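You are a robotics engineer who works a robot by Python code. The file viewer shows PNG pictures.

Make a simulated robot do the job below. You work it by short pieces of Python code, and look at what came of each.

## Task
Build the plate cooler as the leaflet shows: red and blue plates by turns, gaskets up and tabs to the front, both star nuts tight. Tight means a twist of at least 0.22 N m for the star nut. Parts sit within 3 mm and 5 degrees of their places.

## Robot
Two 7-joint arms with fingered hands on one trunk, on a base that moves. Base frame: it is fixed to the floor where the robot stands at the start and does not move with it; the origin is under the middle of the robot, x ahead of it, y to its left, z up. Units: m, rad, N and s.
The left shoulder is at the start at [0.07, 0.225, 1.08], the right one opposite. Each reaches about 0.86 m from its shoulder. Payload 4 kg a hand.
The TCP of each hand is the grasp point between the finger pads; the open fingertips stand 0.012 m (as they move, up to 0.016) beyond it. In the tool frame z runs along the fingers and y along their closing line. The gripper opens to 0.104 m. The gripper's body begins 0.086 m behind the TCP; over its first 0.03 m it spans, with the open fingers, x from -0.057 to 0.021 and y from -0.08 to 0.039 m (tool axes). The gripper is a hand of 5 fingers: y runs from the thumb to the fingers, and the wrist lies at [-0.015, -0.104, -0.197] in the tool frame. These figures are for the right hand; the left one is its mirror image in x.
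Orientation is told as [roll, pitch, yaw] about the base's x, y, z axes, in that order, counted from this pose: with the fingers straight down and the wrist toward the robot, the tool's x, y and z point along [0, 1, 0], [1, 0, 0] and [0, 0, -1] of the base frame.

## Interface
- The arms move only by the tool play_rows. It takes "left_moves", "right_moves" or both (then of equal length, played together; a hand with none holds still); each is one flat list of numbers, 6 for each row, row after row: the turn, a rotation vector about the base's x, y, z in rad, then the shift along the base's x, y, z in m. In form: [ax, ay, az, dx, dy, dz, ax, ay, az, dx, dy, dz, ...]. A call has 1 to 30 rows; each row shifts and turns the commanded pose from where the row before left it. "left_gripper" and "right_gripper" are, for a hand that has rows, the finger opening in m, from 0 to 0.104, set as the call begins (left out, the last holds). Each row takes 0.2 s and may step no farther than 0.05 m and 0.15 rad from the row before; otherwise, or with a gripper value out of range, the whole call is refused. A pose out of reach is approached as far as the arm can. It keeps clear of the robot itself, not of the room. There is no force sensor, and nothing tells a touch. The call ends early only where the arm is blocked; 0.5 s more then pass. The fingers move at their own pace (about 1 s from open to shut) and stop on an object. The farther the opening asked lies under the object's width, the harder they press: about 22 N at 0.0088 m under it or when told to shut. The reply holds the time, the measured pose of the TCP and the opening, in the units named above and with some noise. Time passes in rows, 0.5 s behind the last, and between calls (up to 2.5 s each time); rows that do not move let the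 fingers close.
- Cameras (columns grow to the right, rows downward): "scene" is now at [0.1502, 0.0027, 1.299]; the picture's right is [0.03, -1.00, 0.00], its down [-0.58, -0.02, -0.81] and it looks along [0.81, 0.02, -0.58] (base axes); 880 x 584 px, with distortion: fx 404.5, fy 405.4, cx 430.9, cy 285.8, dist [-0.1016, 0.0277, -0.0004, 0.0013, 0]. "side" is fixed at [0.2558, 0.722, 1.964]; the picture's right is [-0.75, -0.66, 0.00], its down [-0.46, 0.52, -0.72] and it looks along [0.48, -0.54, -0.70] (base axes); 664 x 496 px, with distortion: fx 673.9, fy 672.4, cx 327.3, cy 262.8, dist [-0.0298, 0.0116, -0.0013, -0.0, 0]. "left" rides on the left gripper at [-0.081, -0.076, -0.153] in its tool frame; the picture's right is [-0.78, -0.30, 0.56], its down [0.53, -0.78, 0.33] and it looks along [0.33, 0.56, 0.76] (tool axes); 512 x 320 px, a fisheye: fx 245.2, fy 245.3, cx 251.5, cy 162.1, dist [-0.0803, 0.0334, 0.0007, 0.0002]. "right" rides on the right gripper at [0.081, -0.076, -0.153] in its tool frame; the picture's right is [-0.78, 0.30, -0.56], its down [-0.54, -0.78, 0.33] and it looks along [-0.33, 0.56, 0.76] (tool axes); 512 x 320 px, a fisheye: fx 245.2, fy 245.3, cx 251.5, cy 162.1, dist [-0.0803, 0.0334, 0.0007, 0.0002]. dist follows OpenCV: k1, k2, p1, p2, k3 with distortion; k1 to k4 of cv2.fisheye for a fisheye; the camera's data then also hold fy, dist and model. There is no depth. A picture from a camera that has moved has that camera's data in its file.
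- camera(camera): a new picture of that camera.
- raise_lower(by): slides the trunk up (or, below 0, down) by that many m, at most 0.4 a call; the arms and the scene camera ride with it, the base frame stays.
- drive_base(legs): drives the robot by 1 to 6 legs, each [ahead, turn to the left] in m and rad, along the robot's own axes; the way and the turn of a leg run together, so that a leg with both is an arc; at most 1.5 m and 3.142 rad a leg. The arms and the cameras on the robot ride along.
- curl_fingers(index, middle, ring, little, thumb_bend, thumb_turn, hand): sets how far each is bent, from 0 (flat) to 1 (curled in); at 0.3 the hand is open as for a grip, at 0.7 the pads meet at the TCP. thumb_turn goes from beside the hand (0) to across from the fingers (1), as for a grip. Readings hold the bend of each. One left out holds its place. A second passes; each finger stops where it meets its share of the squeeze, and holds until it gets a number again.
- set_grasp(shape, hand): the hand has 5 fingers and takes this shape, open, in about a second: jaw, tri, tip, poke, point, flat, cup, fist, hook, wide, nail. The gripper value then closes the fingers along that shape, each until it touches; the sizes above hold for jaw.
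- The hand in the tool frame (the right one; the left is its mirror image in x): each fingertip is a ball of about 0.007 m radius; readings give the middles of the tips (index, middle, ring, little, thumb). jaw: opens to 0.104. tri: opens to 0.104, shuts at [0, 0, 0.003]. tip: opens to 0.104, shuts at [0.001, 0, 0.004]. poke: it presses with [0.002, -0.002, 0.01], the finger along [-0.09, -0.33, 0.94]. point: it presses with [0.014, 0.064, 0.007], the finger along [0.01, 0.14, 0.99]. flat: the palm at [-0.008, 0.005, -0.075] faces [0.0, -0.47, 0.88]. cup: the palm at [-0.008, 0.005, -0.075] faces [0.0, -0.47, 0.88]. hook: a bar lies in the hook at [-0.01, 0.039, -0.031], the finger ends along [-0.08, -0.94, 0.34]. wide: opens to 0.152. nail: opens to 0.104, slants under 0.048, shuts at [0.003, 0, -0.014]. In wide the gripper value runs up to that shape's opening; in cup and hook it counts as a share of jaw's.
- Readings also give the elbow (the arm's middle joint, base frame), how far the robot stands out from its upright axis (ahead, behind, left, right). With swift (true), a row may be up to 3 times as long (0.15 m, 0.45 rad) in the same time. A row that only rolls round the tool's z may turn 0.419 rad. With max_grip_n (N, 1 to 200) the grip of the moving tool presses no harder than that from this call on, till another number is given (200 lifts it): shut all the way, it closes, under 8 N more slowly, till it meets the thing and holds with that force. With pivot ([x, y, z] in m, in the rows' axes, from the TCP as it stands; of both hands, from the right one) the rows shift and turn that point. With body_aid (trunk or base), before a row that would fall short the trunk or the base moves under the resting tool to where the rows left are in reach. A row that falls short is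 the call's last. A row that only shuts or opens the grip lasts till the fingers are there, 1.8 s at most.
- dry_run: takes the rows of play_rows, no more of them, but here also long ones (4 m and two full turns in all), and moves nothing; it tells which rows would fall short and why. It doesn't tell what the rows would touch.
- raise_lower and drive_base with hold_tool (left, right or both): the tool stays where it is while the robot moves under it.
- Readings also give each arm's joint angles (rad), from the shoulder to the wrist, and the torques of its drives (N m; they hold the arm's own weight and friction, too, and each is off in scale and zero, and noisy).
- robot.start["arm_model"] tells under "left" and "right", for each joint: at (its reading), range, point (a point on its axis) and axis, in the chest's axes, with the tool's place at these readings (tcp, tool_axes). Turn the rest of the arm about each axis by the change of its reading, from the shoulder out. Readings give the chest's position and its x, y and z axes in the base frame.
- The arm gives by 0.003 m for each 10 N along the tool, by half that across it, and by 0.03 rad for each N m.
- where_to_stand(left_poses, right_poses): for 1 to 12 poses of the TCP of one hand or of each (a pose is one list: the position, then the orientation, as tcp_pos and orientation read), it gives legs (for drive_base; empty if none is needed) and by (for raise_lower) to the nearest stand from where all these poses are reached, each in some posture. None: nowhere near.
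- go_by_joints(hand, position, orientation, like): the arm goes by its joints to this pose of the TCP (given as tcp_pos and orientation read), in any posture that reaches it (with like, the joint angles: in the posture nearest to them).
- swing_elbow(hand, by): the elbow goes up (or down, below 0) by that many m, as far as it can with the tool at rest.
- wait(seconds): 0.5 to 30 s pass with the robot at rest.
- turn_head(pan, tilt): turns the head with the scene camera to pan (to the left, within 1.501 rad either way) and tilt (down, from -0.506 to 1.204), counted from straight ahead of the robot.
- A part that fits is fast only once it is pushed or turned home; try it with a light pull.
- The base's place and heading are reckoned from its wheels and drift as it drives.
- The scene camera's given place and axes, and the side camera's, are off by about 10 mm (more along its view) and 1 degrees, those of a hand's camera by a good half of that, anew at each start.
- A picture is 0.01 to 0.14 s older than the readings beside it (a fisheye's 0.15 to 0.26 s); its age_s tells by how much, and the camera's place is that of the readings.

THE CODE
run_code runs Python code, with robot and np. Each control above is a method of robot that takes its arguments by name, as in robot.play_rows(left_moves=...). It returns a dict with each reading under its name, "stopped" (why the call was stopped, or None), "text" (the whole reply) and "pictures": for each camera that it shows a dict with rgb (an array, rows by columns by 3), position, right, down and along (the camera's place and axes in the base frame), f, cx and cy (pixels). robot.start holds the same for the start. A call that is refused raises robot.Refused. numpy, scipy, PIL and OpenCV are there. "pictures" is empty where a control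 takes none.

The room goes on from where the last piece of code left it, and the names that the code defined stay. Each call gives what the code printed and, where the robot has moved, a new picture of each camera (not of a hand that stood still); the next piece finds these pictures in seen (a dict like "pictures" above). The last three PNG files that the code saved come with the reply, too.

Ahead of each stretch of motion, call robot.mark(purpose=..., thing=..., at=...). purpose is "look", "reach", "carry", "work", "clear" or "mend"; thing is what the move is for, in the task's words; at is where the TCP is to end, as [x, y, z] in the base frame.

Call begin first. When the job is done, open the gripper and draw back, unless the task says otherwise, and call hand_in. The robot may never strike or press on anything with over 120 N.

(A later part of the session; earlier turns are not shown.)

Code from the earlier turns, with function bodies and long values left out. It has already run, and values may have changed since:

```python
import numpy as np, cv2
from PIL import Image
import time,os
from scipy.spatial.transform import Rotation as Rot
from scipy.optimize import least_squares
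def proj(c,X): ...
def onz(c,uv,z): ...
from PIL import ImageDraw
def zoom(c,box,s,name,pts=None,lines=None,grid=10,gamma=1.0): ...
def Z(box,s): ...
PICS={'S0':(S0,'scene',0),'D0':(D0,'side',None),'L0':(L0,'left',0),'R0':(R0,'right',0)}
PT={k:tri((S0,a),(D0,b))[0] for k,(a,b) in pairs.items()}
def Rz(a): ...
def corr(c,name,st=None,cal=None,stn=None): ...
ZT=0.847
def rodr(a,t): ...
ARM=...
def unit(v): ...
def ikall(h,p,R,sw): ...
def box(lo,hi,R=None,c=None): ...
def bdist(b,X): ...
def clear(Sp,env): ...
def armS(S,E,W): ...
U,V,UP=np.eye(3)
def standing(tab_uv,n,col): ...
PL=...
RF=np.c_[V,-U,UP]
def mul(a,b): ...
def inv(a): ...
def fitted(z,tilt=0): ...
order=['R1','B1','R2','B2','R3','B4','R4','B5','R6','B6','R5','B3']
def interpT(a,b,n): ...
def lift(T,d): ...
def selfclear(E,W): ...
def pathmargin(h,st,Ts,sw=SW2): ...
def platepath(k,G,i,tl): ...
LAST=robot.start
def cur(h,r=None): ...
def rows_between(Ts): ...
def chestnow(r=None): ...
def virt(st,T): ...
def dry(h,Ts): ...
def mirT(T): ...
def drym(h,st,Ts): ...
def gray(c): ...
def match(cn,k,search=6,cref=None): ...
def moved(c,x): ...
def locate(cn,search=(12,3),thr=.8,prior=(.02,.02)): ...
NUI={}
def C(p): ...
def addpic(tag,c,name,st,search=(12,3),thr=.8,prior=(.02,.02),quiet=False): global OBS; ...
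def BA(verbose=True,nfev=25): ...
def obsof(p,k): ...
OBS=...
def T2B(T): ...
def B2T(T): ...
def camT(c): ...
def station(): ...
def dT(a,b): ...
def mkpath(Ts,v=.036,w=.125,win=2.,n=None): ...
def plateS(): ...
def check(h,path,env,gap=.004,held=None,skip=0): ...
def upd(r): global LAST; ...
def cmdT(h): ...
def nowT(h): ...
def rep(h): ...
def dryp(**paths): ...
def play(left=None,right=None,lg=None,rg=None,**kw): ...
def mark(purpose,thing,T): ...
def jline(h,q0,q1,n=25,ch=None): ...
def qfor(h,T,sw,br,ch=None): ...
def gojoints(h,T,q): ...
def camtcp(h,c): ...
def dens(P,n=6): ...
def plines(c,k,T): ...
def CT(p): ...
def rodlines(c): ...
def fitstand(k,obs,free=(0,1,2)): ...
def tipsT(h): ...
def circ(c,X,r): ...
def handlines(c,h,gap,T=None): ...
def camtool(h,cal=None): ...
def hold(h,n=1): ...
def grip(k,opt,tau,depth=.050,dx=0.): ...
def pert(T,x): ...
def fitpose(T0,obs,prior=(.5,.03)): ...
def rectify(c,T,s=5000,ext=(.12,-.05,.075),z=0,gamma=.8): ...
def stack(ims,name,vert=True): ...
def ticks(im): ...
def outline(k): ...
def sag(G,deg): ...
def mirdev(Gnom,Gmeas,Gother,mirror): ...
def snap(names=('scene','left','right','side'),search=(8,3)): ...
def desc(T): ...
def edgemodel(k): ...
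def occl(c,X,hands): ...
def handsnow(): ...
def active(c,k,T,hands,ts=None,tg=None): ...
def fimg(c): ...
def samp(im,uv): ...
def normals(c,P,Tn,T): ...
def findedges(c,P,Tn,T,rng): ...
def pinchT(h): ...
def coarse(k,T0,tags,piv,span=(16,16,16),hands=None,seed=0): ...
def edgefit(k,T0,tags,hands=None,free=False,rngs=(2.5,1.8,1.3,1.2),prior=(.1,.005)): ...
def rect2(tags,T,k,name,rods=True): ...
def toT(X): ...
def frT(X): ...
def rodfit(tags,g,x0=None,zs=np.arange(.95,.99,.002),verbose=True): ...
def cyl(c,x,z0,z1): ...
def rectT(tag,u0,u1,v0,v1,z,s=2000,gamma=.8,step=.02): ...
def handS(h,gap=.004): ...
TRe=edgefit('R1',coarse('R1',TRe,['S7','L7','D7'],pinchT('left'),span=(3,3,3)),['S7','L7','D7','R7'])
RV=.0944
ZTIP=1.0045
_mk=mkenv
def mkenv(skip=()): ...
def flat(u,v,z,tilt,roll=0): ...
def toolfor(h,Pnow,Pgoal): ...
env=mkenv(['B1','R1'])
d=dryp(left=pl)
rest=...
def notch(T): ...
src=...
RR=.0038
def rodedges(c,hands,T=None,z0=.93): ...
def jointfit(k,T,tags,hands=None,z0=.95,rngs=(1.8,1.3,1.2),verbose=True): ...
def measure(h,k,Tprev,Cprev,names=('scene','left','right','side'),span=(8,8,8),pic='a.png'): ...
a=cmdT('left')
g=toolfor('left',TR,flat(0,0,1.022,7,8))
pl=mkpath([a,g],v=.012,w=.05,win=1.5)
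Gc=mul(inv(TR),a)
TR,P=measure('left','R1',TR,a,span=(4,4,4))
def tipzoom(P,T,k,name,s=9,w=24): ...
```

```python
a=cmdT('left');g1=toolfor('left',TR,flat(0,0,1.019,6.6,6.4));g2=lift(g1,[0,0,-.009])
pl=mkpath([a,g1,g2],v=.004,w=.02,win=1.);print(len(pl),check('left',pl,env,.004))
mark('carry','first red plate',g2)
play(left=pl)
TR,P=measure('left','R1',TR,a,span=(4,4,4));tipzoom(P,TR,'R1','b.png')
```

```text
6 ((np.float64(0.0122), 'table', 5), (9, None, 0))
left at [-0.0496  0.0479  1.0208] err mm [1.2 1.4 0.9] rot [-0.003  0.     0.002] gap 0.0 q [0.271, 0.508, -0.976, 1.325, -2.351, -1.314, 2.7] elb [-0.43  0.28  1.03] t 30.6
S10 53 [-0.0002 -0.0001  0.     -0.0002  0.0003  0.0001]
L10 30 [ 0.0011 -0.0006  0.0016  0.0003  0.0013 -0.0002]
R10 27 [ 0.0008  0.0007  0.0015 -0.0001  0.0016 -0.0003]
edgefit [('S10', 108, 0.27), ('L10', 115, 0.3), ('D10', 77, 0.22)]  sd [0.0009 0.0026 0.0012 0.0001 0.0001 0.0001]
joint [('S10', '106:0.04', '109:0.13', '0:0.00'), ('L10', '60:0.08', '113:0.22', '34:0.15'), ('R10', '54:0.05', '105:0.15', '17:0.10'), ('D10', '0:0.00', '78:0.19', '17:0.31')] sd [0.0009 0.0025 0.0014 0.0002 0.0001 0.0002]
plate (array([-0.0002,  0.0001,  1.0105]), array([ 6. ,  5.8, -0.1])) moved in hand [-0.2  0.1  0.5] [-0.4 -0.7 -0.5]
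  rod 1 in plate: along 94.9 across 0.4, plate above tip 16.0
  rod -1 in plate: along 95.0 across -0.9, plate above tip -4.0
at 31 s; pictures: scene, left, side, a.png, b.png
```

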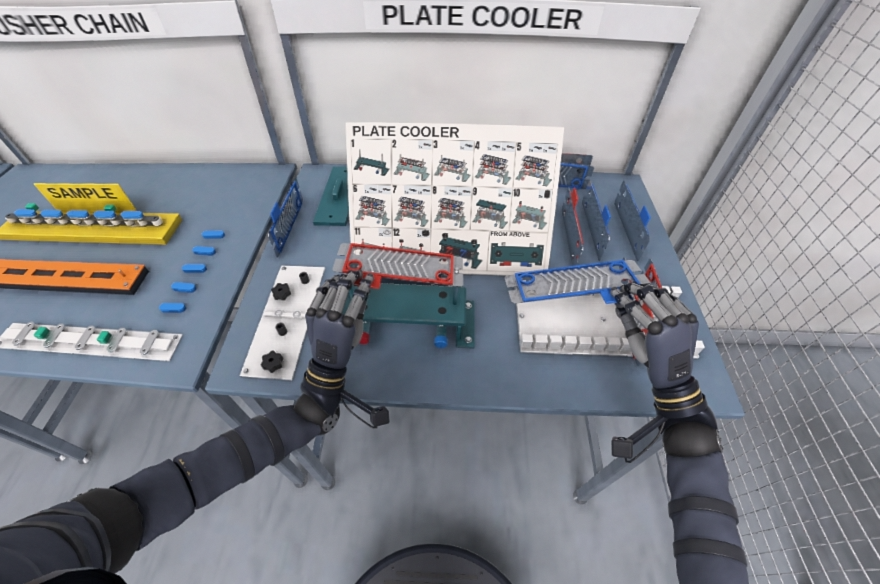

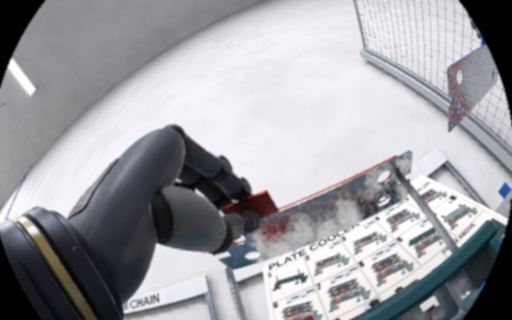

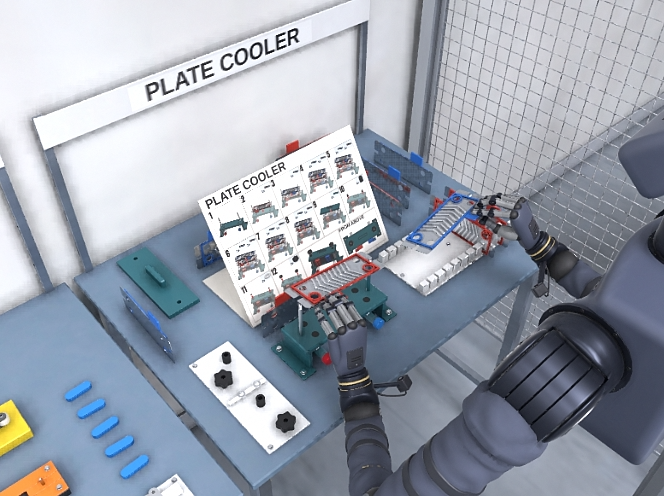

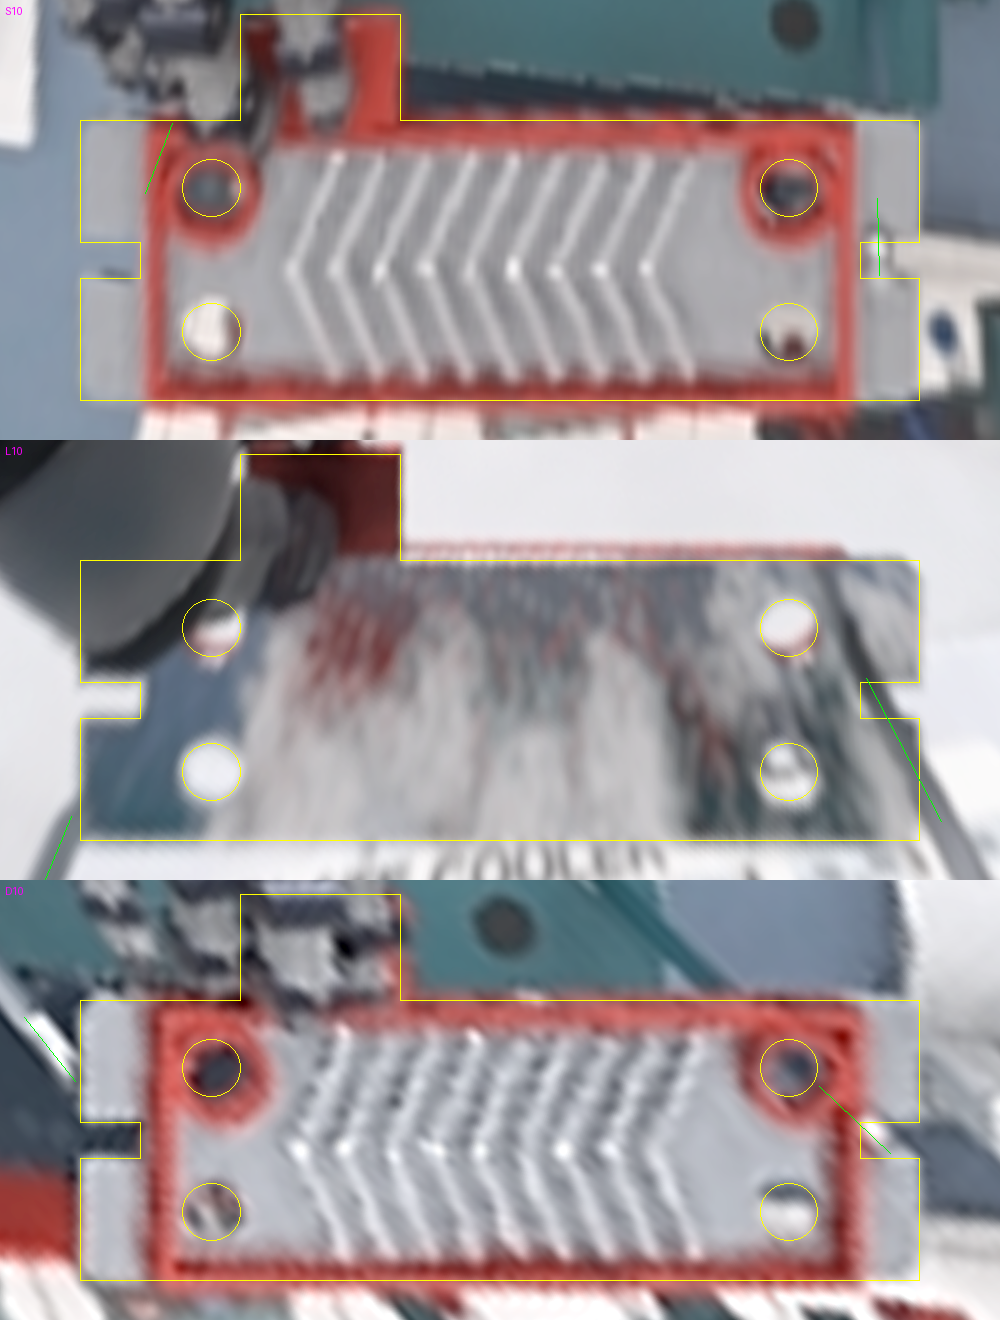

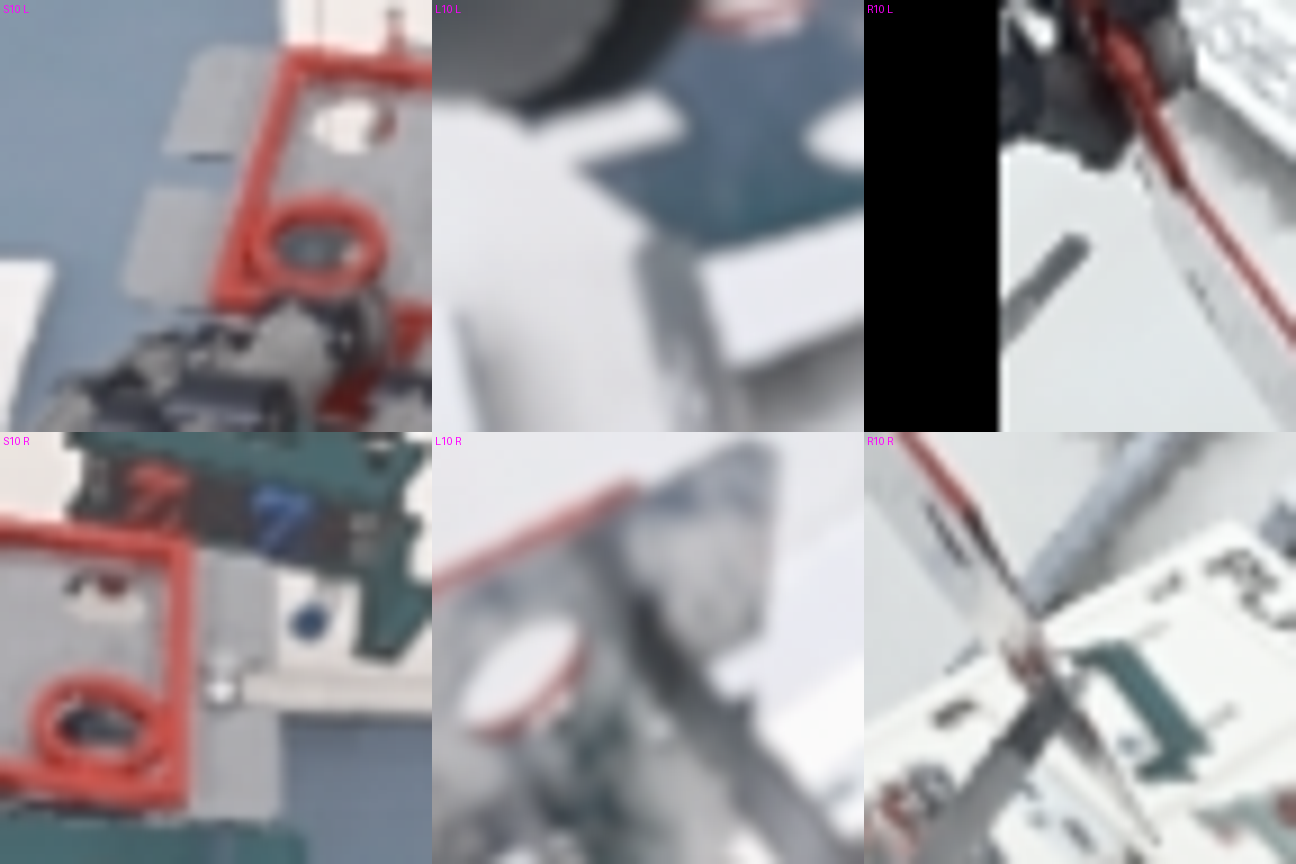

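```python
a=cmdT('left');g1=toolfor('left',TR,flat(0,0,.998,8.5,6));g2=toolfor('left',TR,flat(0,0,.986,11,6))
pl=mkpath([a,g1,g2],v=[.007,.005],w=.03,win=1.);print(len(pl),check('left',pl,env,.004))
mark('carry','first red plate',g2)
play(left=pl)
TR,P=measure('left','R1',TR,a,span=(5,5,5));tipzoom(P,TR,'R1','b.png')
```

```text
6 ((np.float64(0.0126), 'table', 1), (9, None, 0))
left at [-0.0509  0.0476  1.0011] err mm [-0.6  2.   1.2] rot [-0.001  0.001 -0.001] gap 0.0 q [0.239, 0.511, -0.974, 1.346, -2.302, -1.255, 2.676] elb [-0.43  0.29  1.03] t 31.9
S11 54 [-0.0001 -0.      0.0001  0.     -0.0001 -0.0001]
L11 27 [-0.0005 -0.0035  0.0007  0.001  -0.0001 -0.0003]
R11 27 [ 0.0014  0.0004  0.0002  0.0008  0.0014 -0.0001]
edgefit [('S11', 110, 0.18), ('L11', 109, 0.3), ('D11', 80, 0.31)]  sd [0.0009 0.0031 0.0014 0.0001 0.0001 0.0001]
joint [('S11', '108:0.04', '109:0.17', '5:0.80'), ('L11', '54:0.09', '111:0.26', '29:0.10'), ('R11', '54:0.05', '94:0.15', '17:0.15'), ('D11', '0:0.00', '80:0.15', '10:0.51')] sd [0.0009 0.0028 0.0015 0.0002 0.0001 0.0003]
plate (array([-0.0007, -0.0009,  0.9918]), array([3.6, 6.1, 0.5])) moved in hand [-0.7 -0.9  5.8] [-2.3 -4.9 -0.1]
  rod 1 in plate: along 95.5 across -1.3, plate above tip -6.7
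  rod -1 in plate: along 93.7 across -0.2, plate above tip -18.7
at 32 s; pictures: scene, left, side, a.png, b.png
```

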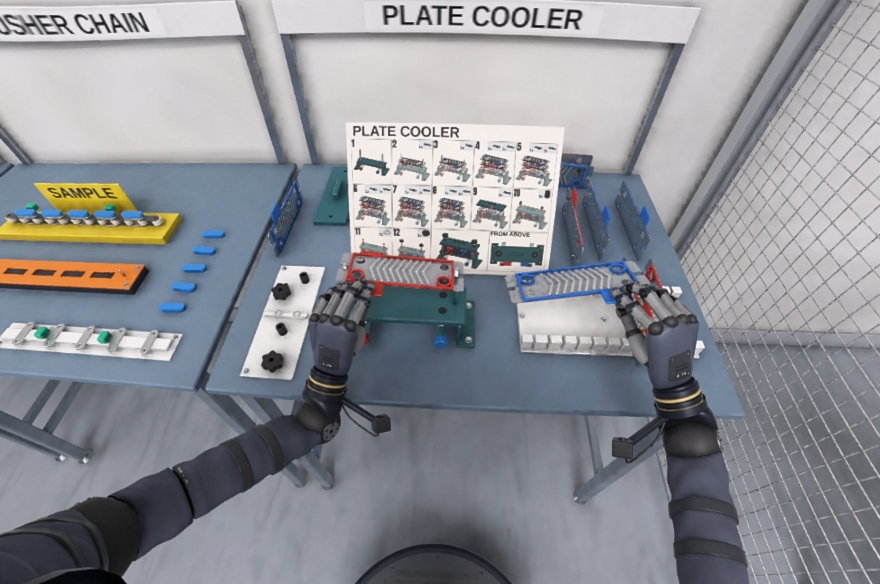

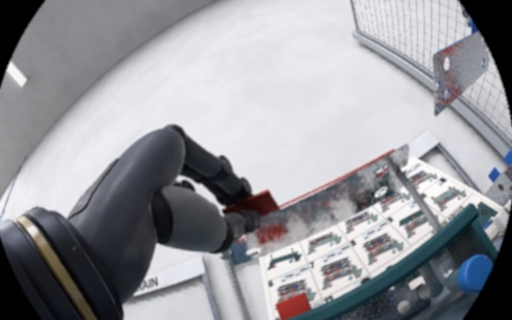

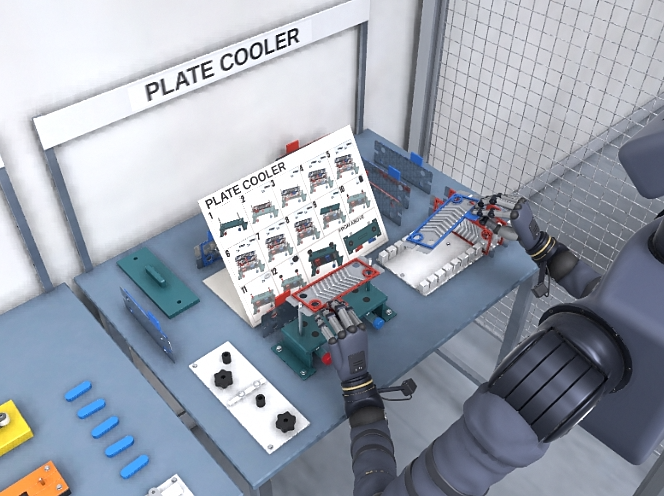

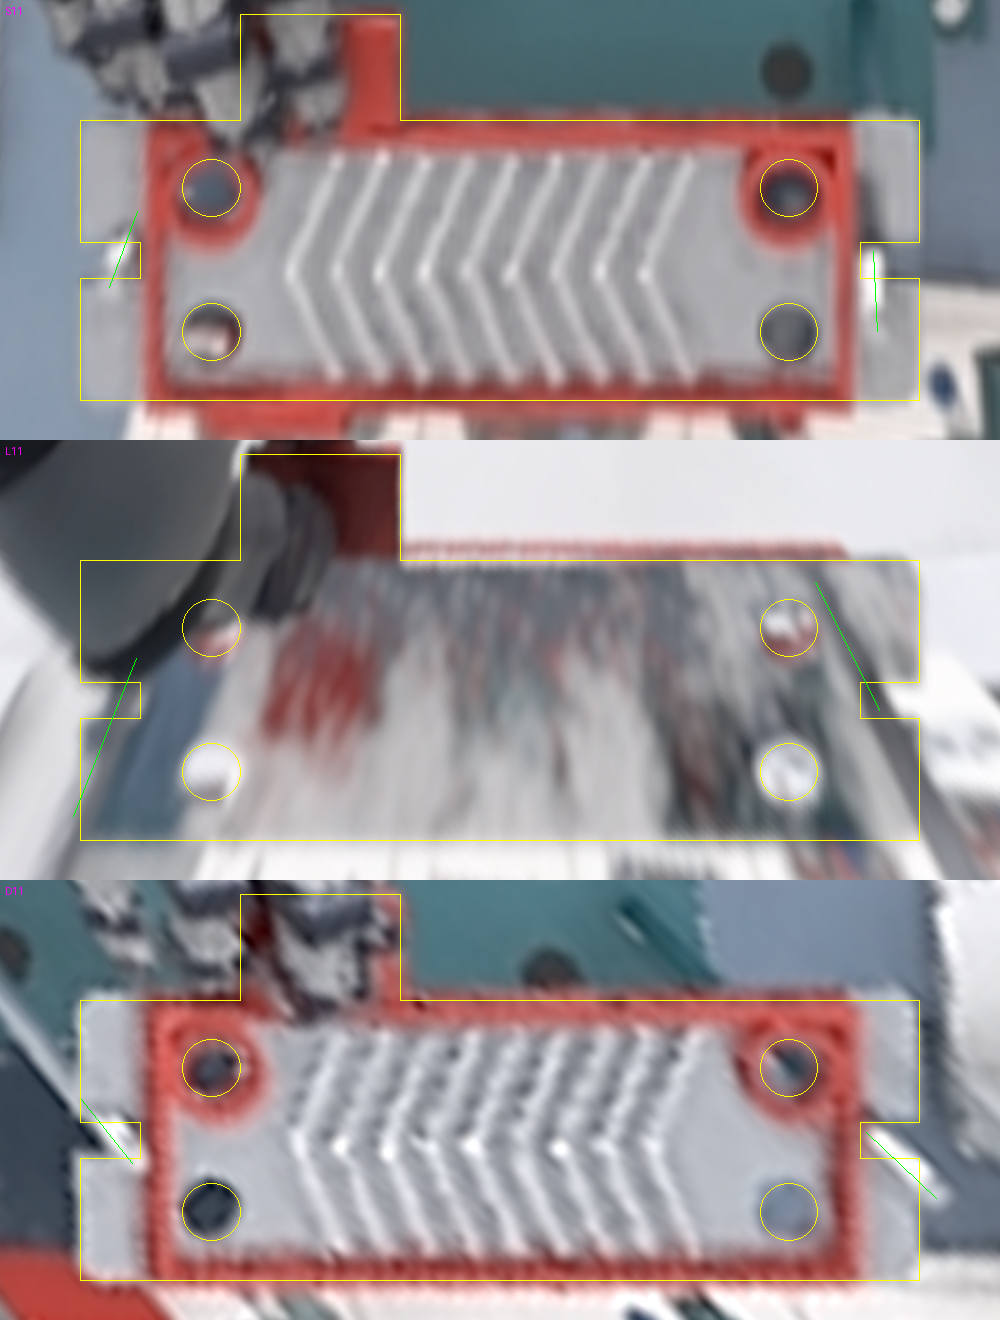

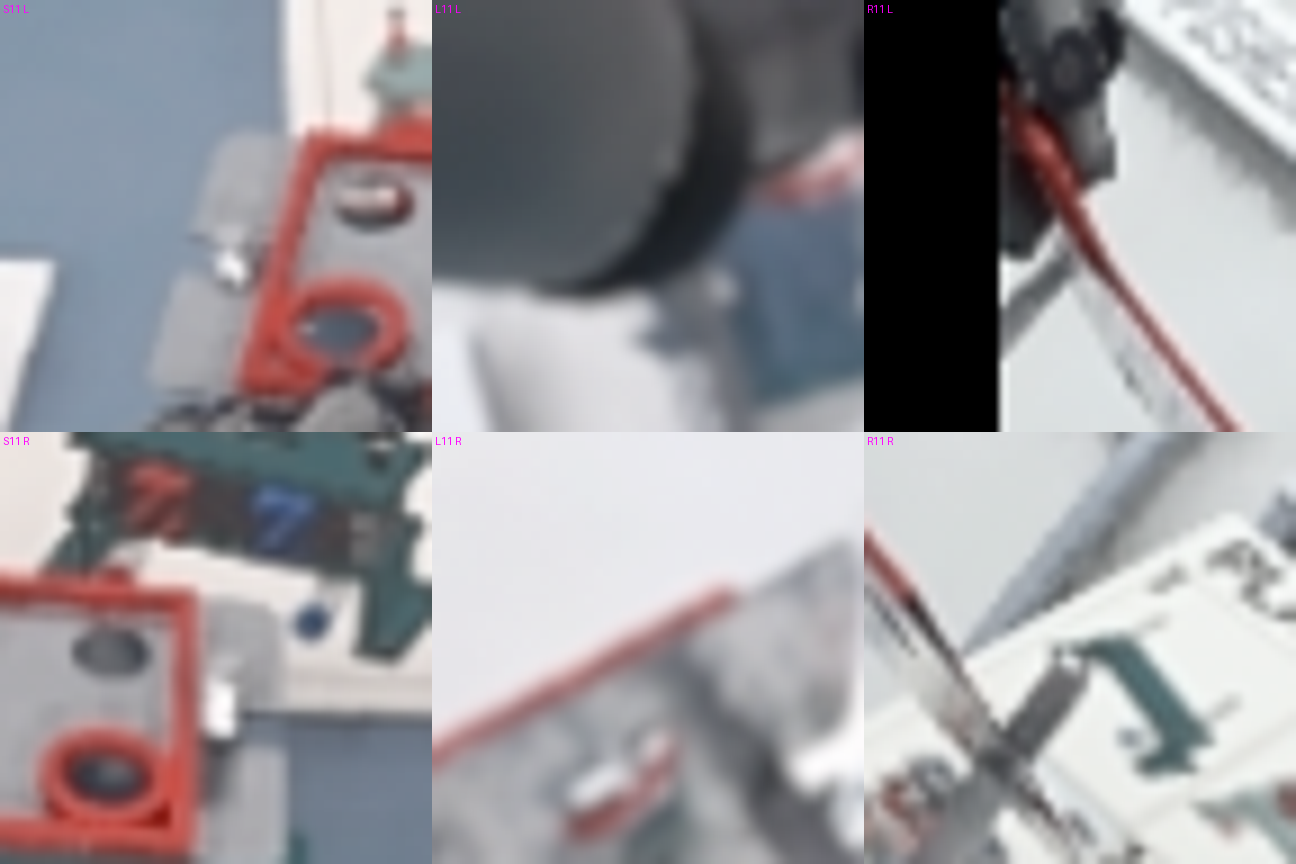

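```python
PIN=np.array([0,0,.003])
def about(T,rv,to=None,d=(0,0,0)):
    c=T[0]+T[1]@PIN;R=Rot.from_rotvec(rv).as_matrix()@T[1];c2=(c+np.array(d)) if to is None else np.array(to);return c2-R@PIN,R
a=cmdT('left');c0=a[0]+a[1]@PIN;print(c0)
g=about(a,np.radians([-3,18,0]),d=(.0018,0,.934-c0[2]))
pl=mkpath([a,g],v=.012,w=.06,win=1.5);e2=dict(env);print(len(pl),check('left',pl,{'table':env['table']}),check('left',pl,env,.004),dryp(left=pl))
mark('carry','first red plate',g)
play(left=pl)
Tp=TR;P=snap();main=[P['scene'],P['left'],P['side']]
T0=flat(0,0,.924,14,2);TR=edgefit('R1',coarse('R1',T0,main,pinchT('left'),span=(10,14,4)),main);print(desc(TR));notch(TR);rect2(main,TR,'R1','a.png')
print(LAST['left_fingertips'])
```

```text
[-0.0474  0.0448  1.0002]
8 ((np.float64(0.0196), 'table', 1), (9, None, 0)) ((np.float64(0.0084), 'stand', 7), (9, None, 0)) every row is in reach
left at [-0.05    0.045   0.9355] err mm [-1.6 -0.6  1. ] rot [-0.004 -0.004  0.002] gap 0.0 q [0.175, 0.511, -0.972, 1.379, -2.122, -1.063, 2.679] elb [-0.45  0.29  1.02] t 33.7
S12 53 [-0.0001 -0.0003  0.     -0.0003  0.0001 -0.0001]
L12 16 [ 0.0022 -0.0065 -0.0028  0.0001  0.0006  0.0006]
R12 26 [ 0.0014  0.0006  0.0002 -0.0005  0.0009 -0.0003]
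edgefit [('S12', 89, 0.19), ('L12', 80, 0.25), ('D12', 102, 0.19)]  sd [0.0011 0.0029 0.0016 0.0001 0.0001 0.0001]
(array([ 0.0015, -0.0041,  0.9422]), array([-15.4,   5.6,  -0.4]))
  rod 1 in plate: along 102.2 across 0.9, plate above tip -89.3
  rod -1 in plate: along 93.7 across 2.1, plate above tip -37.3
[[-0.005, 0.0068, 0.0037], [0.0108, 0.0041, 0.0014], [0.0261, -0.0004, -0.0006], [0.0427, 0.0026, -0.0114], [-0.0028, -0.0072, 0.0031]]
at 34 s; pictures: scene, left, side, a.png
```

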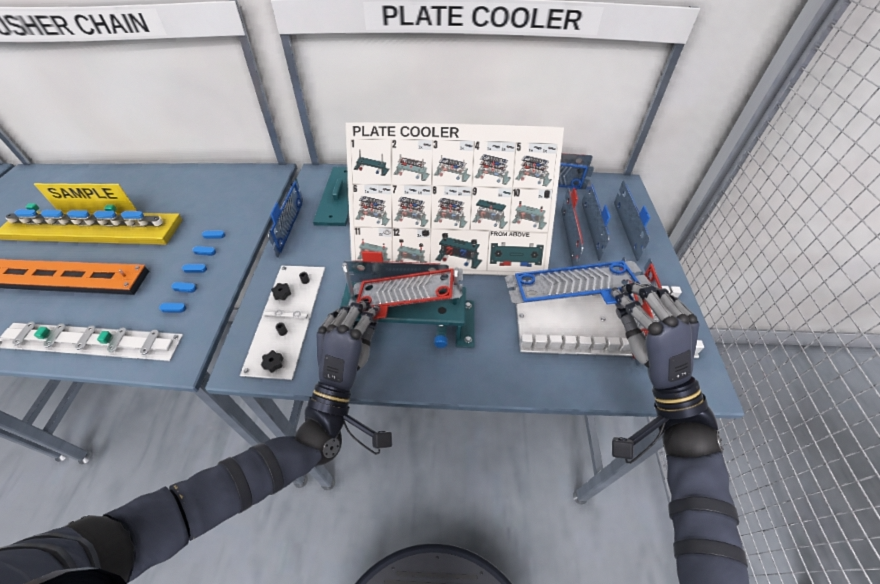

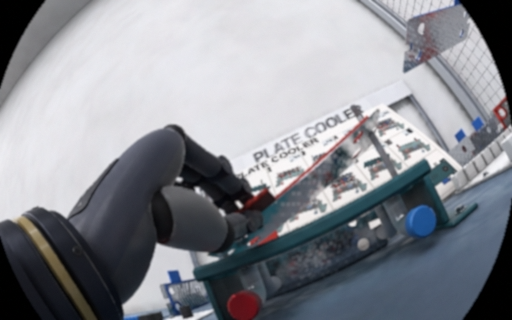

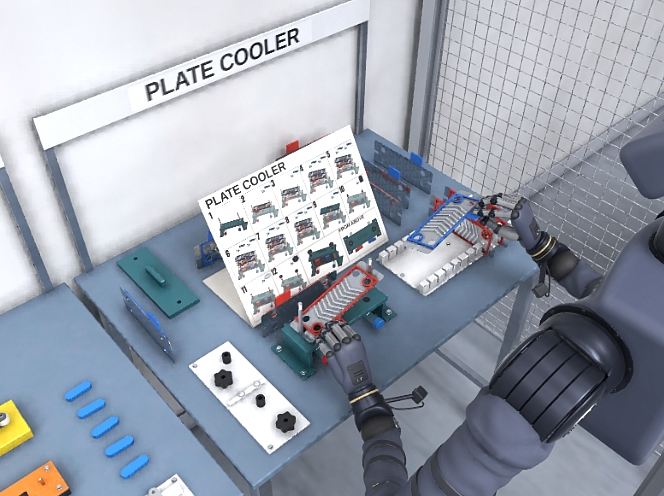

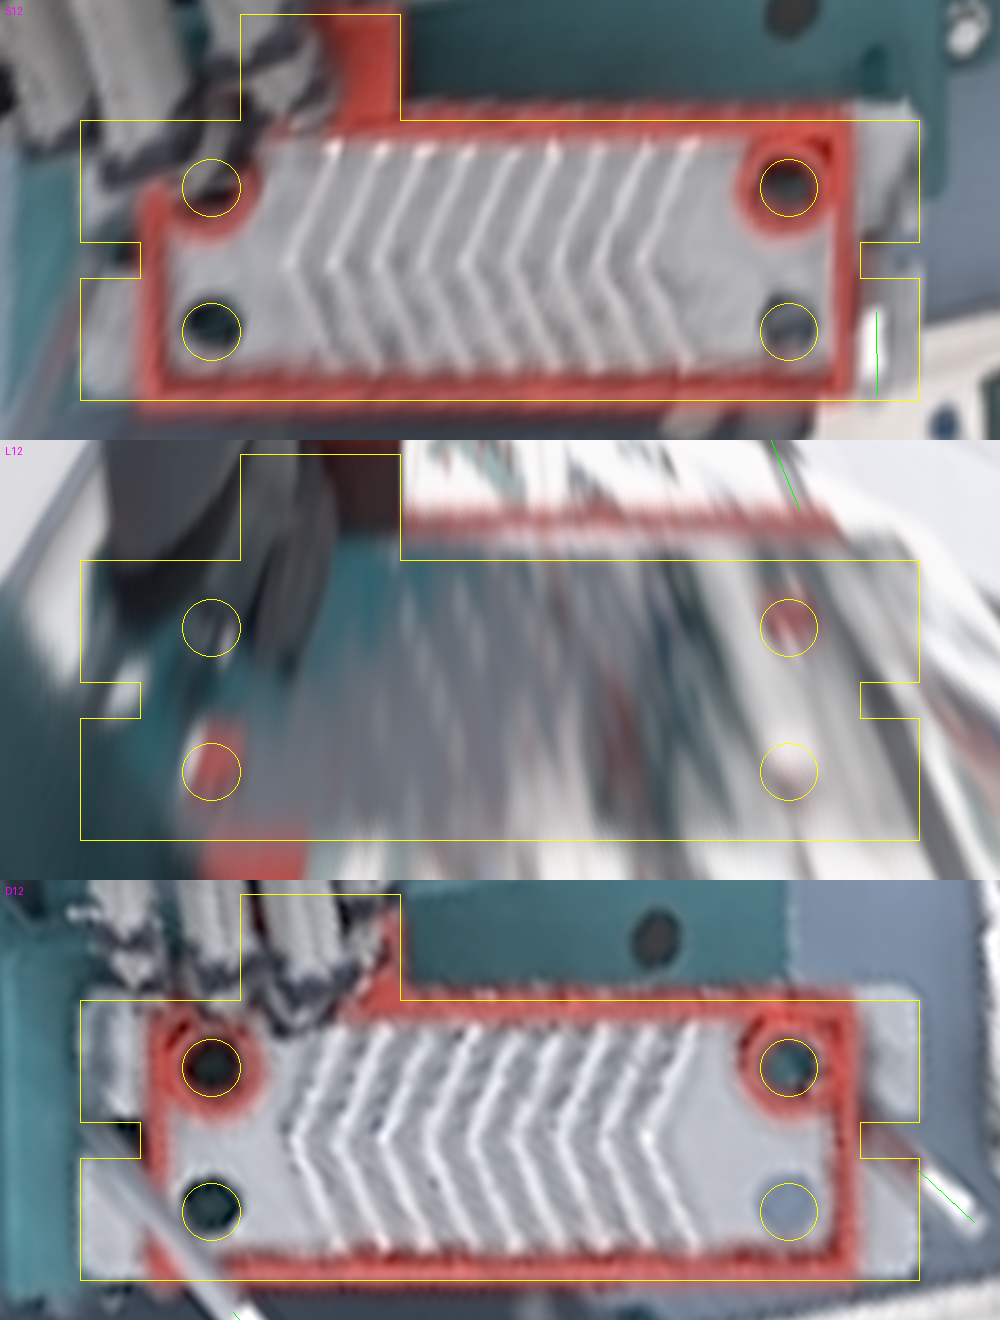

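```python
a=cmdT('left');g=about(a,np.radians([6,0,0]),d=(-.001,.0035,.003))
pl=mkpath([a,g],v=.002,w=.035,win=1.);print(len(pl),check('left',pl,env,.004),dryp(left=pl))
mark('mend','first red plate',g)
play(left=pl)
P=snap();main=[P['scene'],P['left'],P['side']]
T0=flat(0,0,.928,12,-3);TR=edgefit('R1',coarse('R1',T0,main,pinchT('left'),span=(16,14,4)),main);print(desc(TR));notch(TR);rect2(main,TR,'R1','a.png')
print(LAST['left_fingertips'])
```

```text
5 ((np.float64(0.0087), 'stand', 1), (9, None, 0)) every row is in reach
left at [-0.0486  0.048   0.9376] err mm [ 0.8 -1.1 -0. ] rot [-0.     0.007  0.001] gap 0.0 q [0.168, 0.555, -0.965, 1.435, -2.121, -0.997, 2.585] elb [-0.45  0.3   1.03] t 34.7
S13 52 [-0.0001  0.      0.0003 -0.0004  0.      0.0002]
L13 17 [-0.0126  0.0012 -0.0005 -0.0004  0.0006 -0.0008]
R13 29 [-0.0004  0.0016 -0.0003 -0.      0.0005 -0.0004]
edgefit [('S13', 89, 0.31), ('L13', 90, 0.23), ('D13', 78, 0.26)]  sd [0.0014 0.0032 0.0019 0.0001 0.0001 0.0001]
(array([ 0.0004, -0.0002,  0.9232]), array([-0.4, 16.5, -0.4]))
  rod 1 in plate: along 94.6 across 1.1, plate above tip -81.7
  rod -1 in plate: along 94.2 across -0.2, plate above tip -80.6
[[-0.004, 0.0055, 0.0037], [0.0116, 0.0045, 0.0033], [0.0261, -0.0004, -0.0006], [0.0427, 0.0026, -0.0114], [-0.001, -0.007, 0.0029]]
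at 35 s; pictures: scene, left, side, a.png
```

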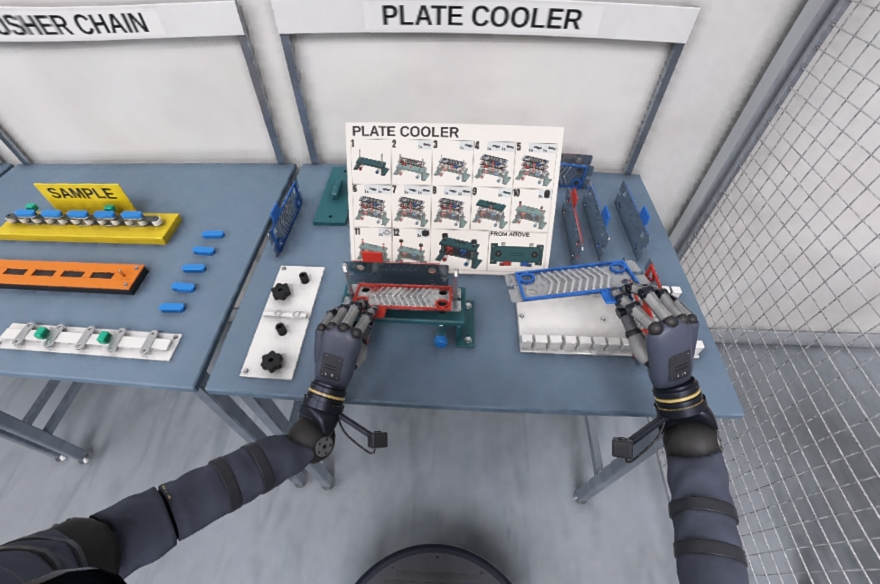

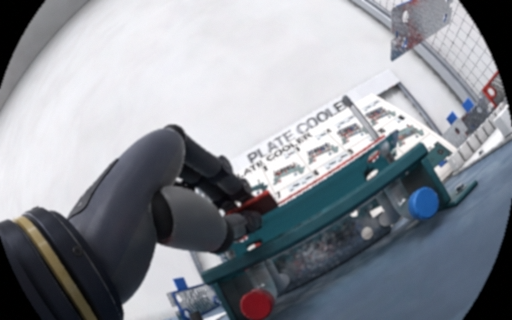

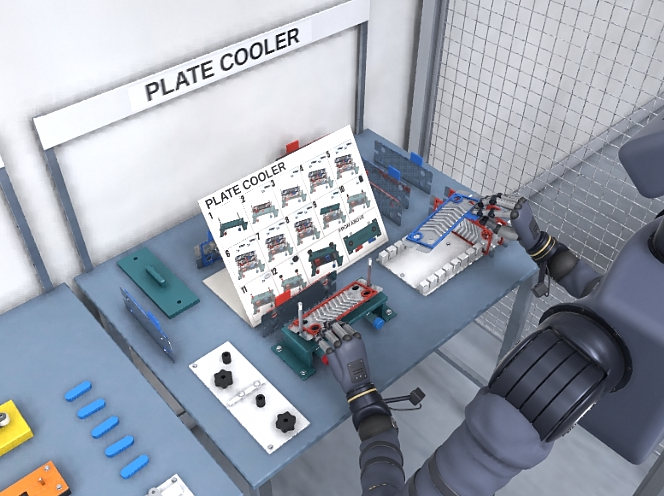

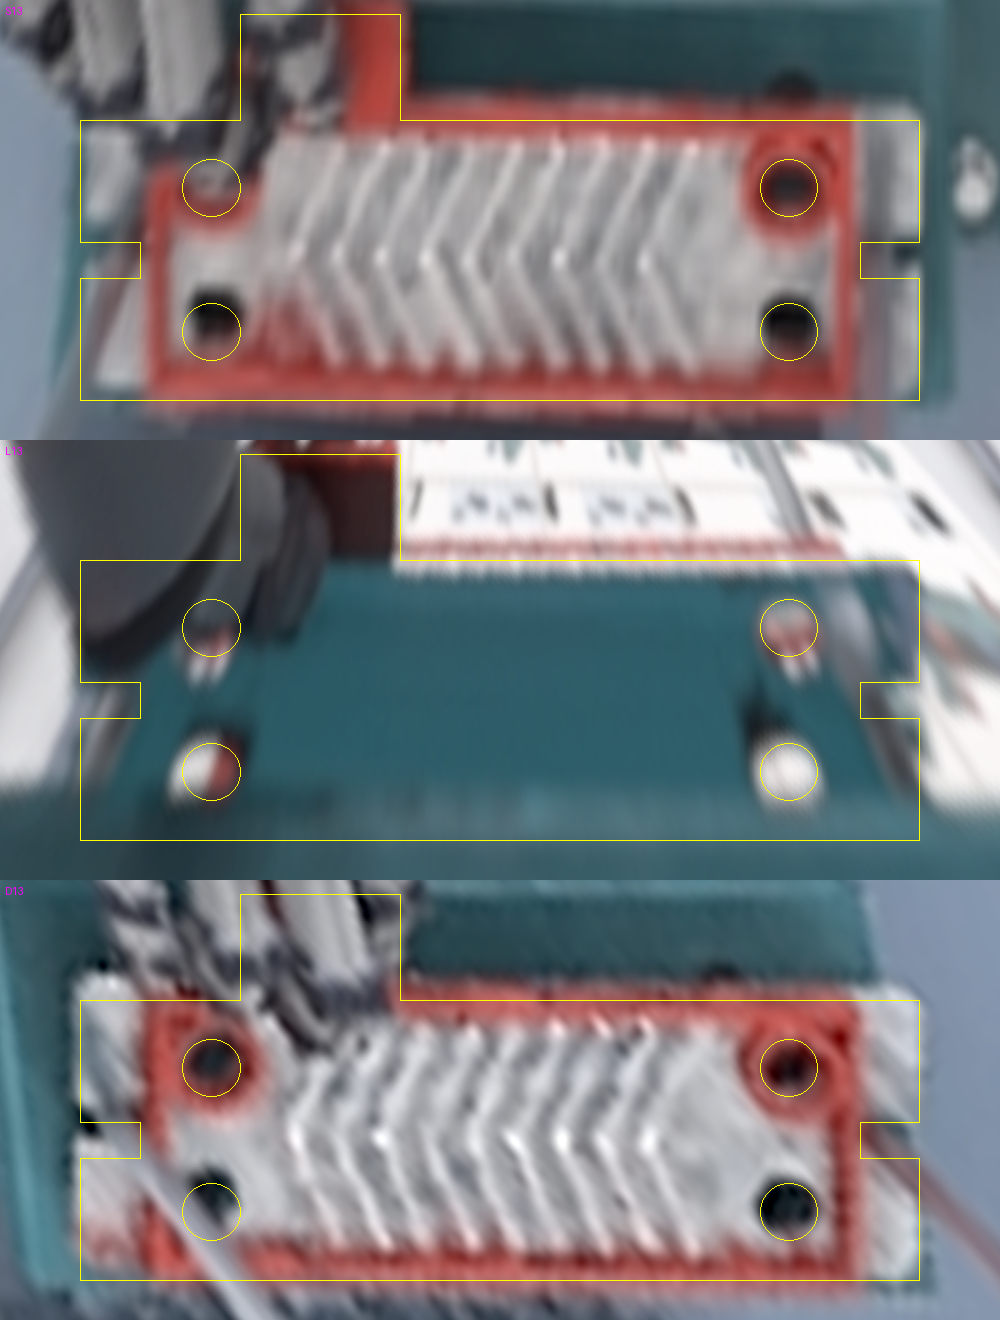

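```python
zs2=Z((565,220),9)
cS=CT('S2')
for n,p,z in[('R6 tab f',zs2(220,318),.944),('R6 bot n',zs2(219,900),ZT),('B4 tab f',zs2(450,437),.944),('B4 tab n',zs2(483,508),.944),('B4 bot n',zs2(417,845),ZT),('B5 tab f',zs2(745,455),.944),('B5 tab n',zs2(789,525),.944),('B5 bot n',zs2(718,863),ZT),('B6 top R',zs2(385,210),.917),('B6 gask',zs2(335,203),.917),('B6 bot',zs2(295,375),ZT),('R5 top R',zs2(378,140),.917)]:
    print(n,onz(cS,p,z))
PL['B6']=standing((.455,-.30),-U,'B')
SW2=np.radians(np.arange(10,101,10.))
def selfclear(E,W):
    tb=box([-.13,-.16,-.25],[.11,.16,.08]);X=E[:,None]+(W-E)[:,None]*np.linspace(0,1,5)[None,:,None]
    return (bdist(tb,X)-.05).min(1)
def posescore(h,st,T,fine=False,env=None):
    ch=(np.array([st[0],st[1],st[3]]),Rz(st[2]));r=ikall(h,*mul(inv(ch),T),SW2)
    if r is None: return np.full((2,len(SW2)),-1.)
    Q,M,E,W=r;S=ARM[h]['pt'][1];M=np.minimum(M,selfclear(E,W)*8);M=np.minimum(M,(.642-np.linalg.norm(W-S))*12)
    if fine: M=np.minimum(M,abs(Q[...,5])-.1)
    if env:
        w=lambda x:ch[0]+x@ch[1].T;M=np.minimum(M,np.array([clear(armS(w(S),w(e),w(W)),env)[0] for e in E])*10)
    return M
def top3(M): return np.sort(M,-1)[...,-3]
def platescore(k,h,opt,t,st,env=None):
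    i=order.index(k);G=grip(k,opt,np.radians(t),.049);Gs=sag(G,16 if opt=='A' else 3);a=mul(PL[k],G)
    g=np.minimum(posescore(h,st,a,env=env),posescore(h,st,lift(a,[0,0,.08]),env=env))
    if g.max()<0: return -1,-1
    p=np.minimum(posescore(h,st,mul(flat(0,0,1.03,5),Gs),True),posescore(h,st,mul(flat(0,0,.925+.0025*i,28 if opt=='A' else 14),Gs),True))
    return top3(g).round(2),top3(p).round(2)
order=['R1','B1','R3','B4','R4','B5','R6','B6','R5','B2','R2','B3']
envA={k:v for k,v in mkenv().items() if k in('leaf','fence','table')}
t0=time.time()
for st in[(-.45,-.2,0,1.38),(-.40,-.2,0,1.4),(-.45,-.12,0,1.36),(-.45,-.25,.25,1.38),(-.5,-.15,0,1.33)]:
    print(st)
    for k in order[2:7]:
        res=[]
        for h in('left','right'):
            if h=='left' and k not in('R3','R4'): continue
            for opt in'AB':
                for t in(-45,-30,-15,0,15,30,45):
                    if opt=='A' and abs(t)>30: continue
                    g,p=platescore(k,h,opt,t,st);m=np.minimum(g,p)
                    if np.max(m)>.1: res.append((np.max(m),h[0]+opt+str(t),m.tolist()))
        res.sort(reverse=True);print('  ',k,[(r[1],r[2]) for r in res[:6]])
print(time.time()-t0)
```

```text
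R6 tab f [ 0.3149 -0.3576  0.944 ]
R6 bot n [ 0.1519 -0.3546  0.847 ]
B4 tab f [ 0.2572 -0.4161  0.944 ]
B4 tab n [ 0.2203 -0.4181  0.944 ]
B4 bot n [ 0.1862 -0.4172  0.847 ]
B5 tab f [ 0.2617 -0.503   0.944 ]
B5 tab n [ 0.2257 -0.5062  0.944 ]
B5 bot n [ 0.191 -0.506  0.847]
B6 top R [ 0.4436 -0.438   0.917 ]
B6 gask [ 0.4456 -0.4216  0.917 ]
B6 bot [ 0.4474 -0.4242  0.847 ]
R5 top R [ 0.4944 -0.4451  0.917 ]
(-0.45, -0.2, 0, 1.38)
   R3 [('lB45', [-0.14, 0.3]), ('lB30', [-0.02, 0.19]), ('lB-15', [0.02, 0.12]), ('lB15', [0.1, 0.11])]
   B4 [('rB-45', [-0.15, 0.54]), ('rB-30', [-0.07, 0.44]), ('rA-30', [0.23, 0.28]), ('rA-15', [0.18, 0.18])]
   R4 [('lB45', [-0.09, 0.13]), ('lB30', [-0.02, 0.13])]
   B5 [('rB-45', [-0.15, 0.43]), ('rA-30', [0.17, 0.29]), ('rA-15', [0.18, 0.18]), ('rB-30', [-0.08, 0.15])]
   R6 [('rB-45', [-0.1, 0.22])]
(-0.4, -0.2, 0, 1.4)
   R3 [('lB45', [-0.03, 0.28]), ('lB30', [-0.1, 0.16])]
   B4 [('rB-45', [-0.25, 0.43]), ('rA-30', [0.22, 0.22]), ('rB-30', [-0.08, 0.2]), ('rA-15', [0.13, 0.13])]
   R4 [('lB45', [-0.04, 0.13]), ('lB30', [-0.05, 0.13])]
   B5 [('rB-45', [-0.25, 0.43]), ('rA-30', [0.17, 0.23]), ('rB-30', [-0.08, 0.2]), ('rA-15', [0.13, 0.13])]
   R6 [('rB-45', [-0.14, 0.34]), ('rB-30', [-0.04, 0.2])]
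(-0.45, -0.12, 0, 1.36)
   R3 [('rA-30', [0.3, 0.3]), ('rA-15', [0.21, 0.21])]
   B4 [('rA-30', [0.18, 0.4]), ('rA-15', [0.26, 0.35]), ('rB-45', [-0.14, 0.32]), ('rB-30', [-0.17, 0.32])]
   R4 [('rA-30', [0.3, 0.3]), ('rA-15', [0.21, 0.21])]
   B5 [('rA-30', [0.18, 0.4]), ('rA-15', [0.28, 0.35]), ('rB-45', [-0.14, 0.19])]
   R6 [('rB-45', [-0.11, 0.21]), ('rA-30', [0.15, 0.15])]
(-0.45, -0.25, 0.25, 1.38)
   R3 [('lB45', [-0.25, 0.24]), ('lB30', [0.08, 0.21]), ('lB15', [0.15, 0.16])]
   B4 [('rB-45', [-0.21, 0.52]), ('rB-30', [-0.03, 0.47]), ('rB-15', [0.08, 0.29]), ('rA-30', [0.22, 0.24]), ('rA-15', [0.14, 0.14])]
   R4 []
   B5 [('rB-45', [-0.21, 0.52]), ('rB-30', [-0.03, 0.47]), ('rB-15', [0.08, 0.29]), ('rA-30', [0.18, 0.26]), ('rA-15', [0.15, 0.15])]
   R6 [('rB-45', [-0.12, 0.42]), ('rB-30', [0.03, 0.26])]
(-0.5, -0.15, 0, 1.33)
   R3 [('rA-30', [0.25, 0.25]), ('lB45', [-0.13, 0.15]), ('rA-15', [0.13, 0.13]), ('lB30', [0.05, 0.13])]
   B4 [('rA-30', [0.26, 0.41]), ('rB-45', [0.04, 0.36])]
   R4 [('rA-30', [0.25, 0.25]), ('rA-15', [0.13, 0.13])]
   B5 [('rA-30', [0.21, 0.39])]
   R6 []
3.122541904449463
at 35 s; pictures: none, as the robot has not moved
```

```python
a=cmdT('left');a1=lift(a,[0,0,-.003])
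GR3=grip('R3','B',np.radians(40),.046);g3=mul(PL['R3'],GR3);print(g3[1])
park=(np.array([-.03,.19,1.09]),g3[1])
b1=lift(a1,[-.028,.004,.0]);mid=interpT(b1,park,4)
pl=mkpath([a1,b1,(b1[0]+[-.02,.05,.06],mid[1][1]),park],v=[.014,.035,.035])
env=mkenv(['B1','R1']);print(len(pl),check('left',pl,env,.012),dryp(left=pl))
def dpq(h,path,q0,ch=None,sw=np.radians(np.arange(0,121,5.))):
    ch=inv(B2T(chestnow()) if ch is None else ch);q=np.array(q0);out=[]
    P=sum([interpT(x,y,3)[1:] for x,y in zip(path[:-1],path[1:])],[]);cost=np.zeros(1);Qp=q[None];hist=[]
    for T in P:
        r=ikall(h,*mul(ch,T),sw)
        if r is None: return None
        Q=r[0].reshape(-1,7);M=r[1].ravel();c=cost[None]+((Q[:,None]-Qp[None])**2).sum(-1);j=c.argmin(1);cost=c.min(1)+np.where(M<0,100,.02*np.exp(-M/.15));hist.append((Q,j));Qp=Q
    i=cost.argmin();tot=cost[i]
    for Q,j in hist[::-1]: out.append(Q[i]);i=j[i]
    return np.array(out[::-1]),tot
q,c=dpq('left',pl,LAST['left_joint angles']);print(c);print(q[::4].round(2),q[-1].round(2))
stB=(-.45,-.23,.1,1.38)
for sw in(20,45,70): print(qfor('left',g3,sw,1,(np.array([stB[0],stB[1],stB[3]]),Rz(stB[2]))),qfor('left',park,sw,1))
```

```text
[[ 0.766   0.      0.6428]
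 [ 0.     -1.      0.    ]
 [ 0.6428  0.     -0.766 ]]
18 ((np.float64(0.0075), 'stand', 1), (9, None, 0)) left hand would fall short: row 14, 15, 16, 17 (row 14: joint 3, 7 at its end (1 is at the shoulder); short by 0.006 m and 0.035 rad; another posture of the arm reaches the last pose; with body_aid the robot looks for a place from which the rows are in reach)
3.221529851555699
[[ 0.18  0.55 -0.99  1.42 -2.12 -1.02  2.59]
 [ 0.13  0.58 -0.97  1.47 -2.13 -1.02  2.57]
 [ 0.07  0.72 -0.91  1.65 -2.14 -0.87  2.5 ]
 [ 0.28  1.01 -1.16  1.85 -1.9  -0.79  2.32]
 [ 0.21  1.14 -0.95  1.97 -1.96 -0.48  2.33]
 [-0.15  0.79 -0.12  2.01 -1.37  0.42  1.49]
 [ 0.02  0.87 -0.11  2.   -1.6   0.67  1.72]
 [ 0.24  0.92 -0.18  1.96 -1.67  0.92  1.77]
 [ 0.42  0.94 -0.26  1.9  -1.69  1.09  1.76]] [ 0.43  0.94 -0.27  1.9  -1.69  1.11  1.76]
(array([ 0.2016, -0.2155, -1.0381,  1.4295, -0.0376, -0.8085, -0.8175]), np.float64(0.18588219413113577)) (array([ 0.384 ,  0.5338,  0.0888,  1.8983,  1.1863, -1.5304, -1.4978]), np.float64(0.476724172562464))
(array([ 0.4608, -0.1114, -1.3346,  1.4295,  0.0053, -0.8133, -0.4119]), np.float64(0.29002143215819914)) (array([ 0.4085,  0.8765, -0.1981,  1.8983,  1.4069, -1.18  , -1.3975]), np.float64(0.6149640013001774))
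(array([ 0.7374, -0.089 , -1.6457,  1.4295,  0.0474, -0.8054, -0.0057]), np.float64(0.3124062236704877)) (array([ 0.7069,  1.1867, -0.7286,  1.8983,  1.6378, -0.8167, -1.3766]), np.float64(0.6149640013001774))
at 35 s; pictures: scene, side
```

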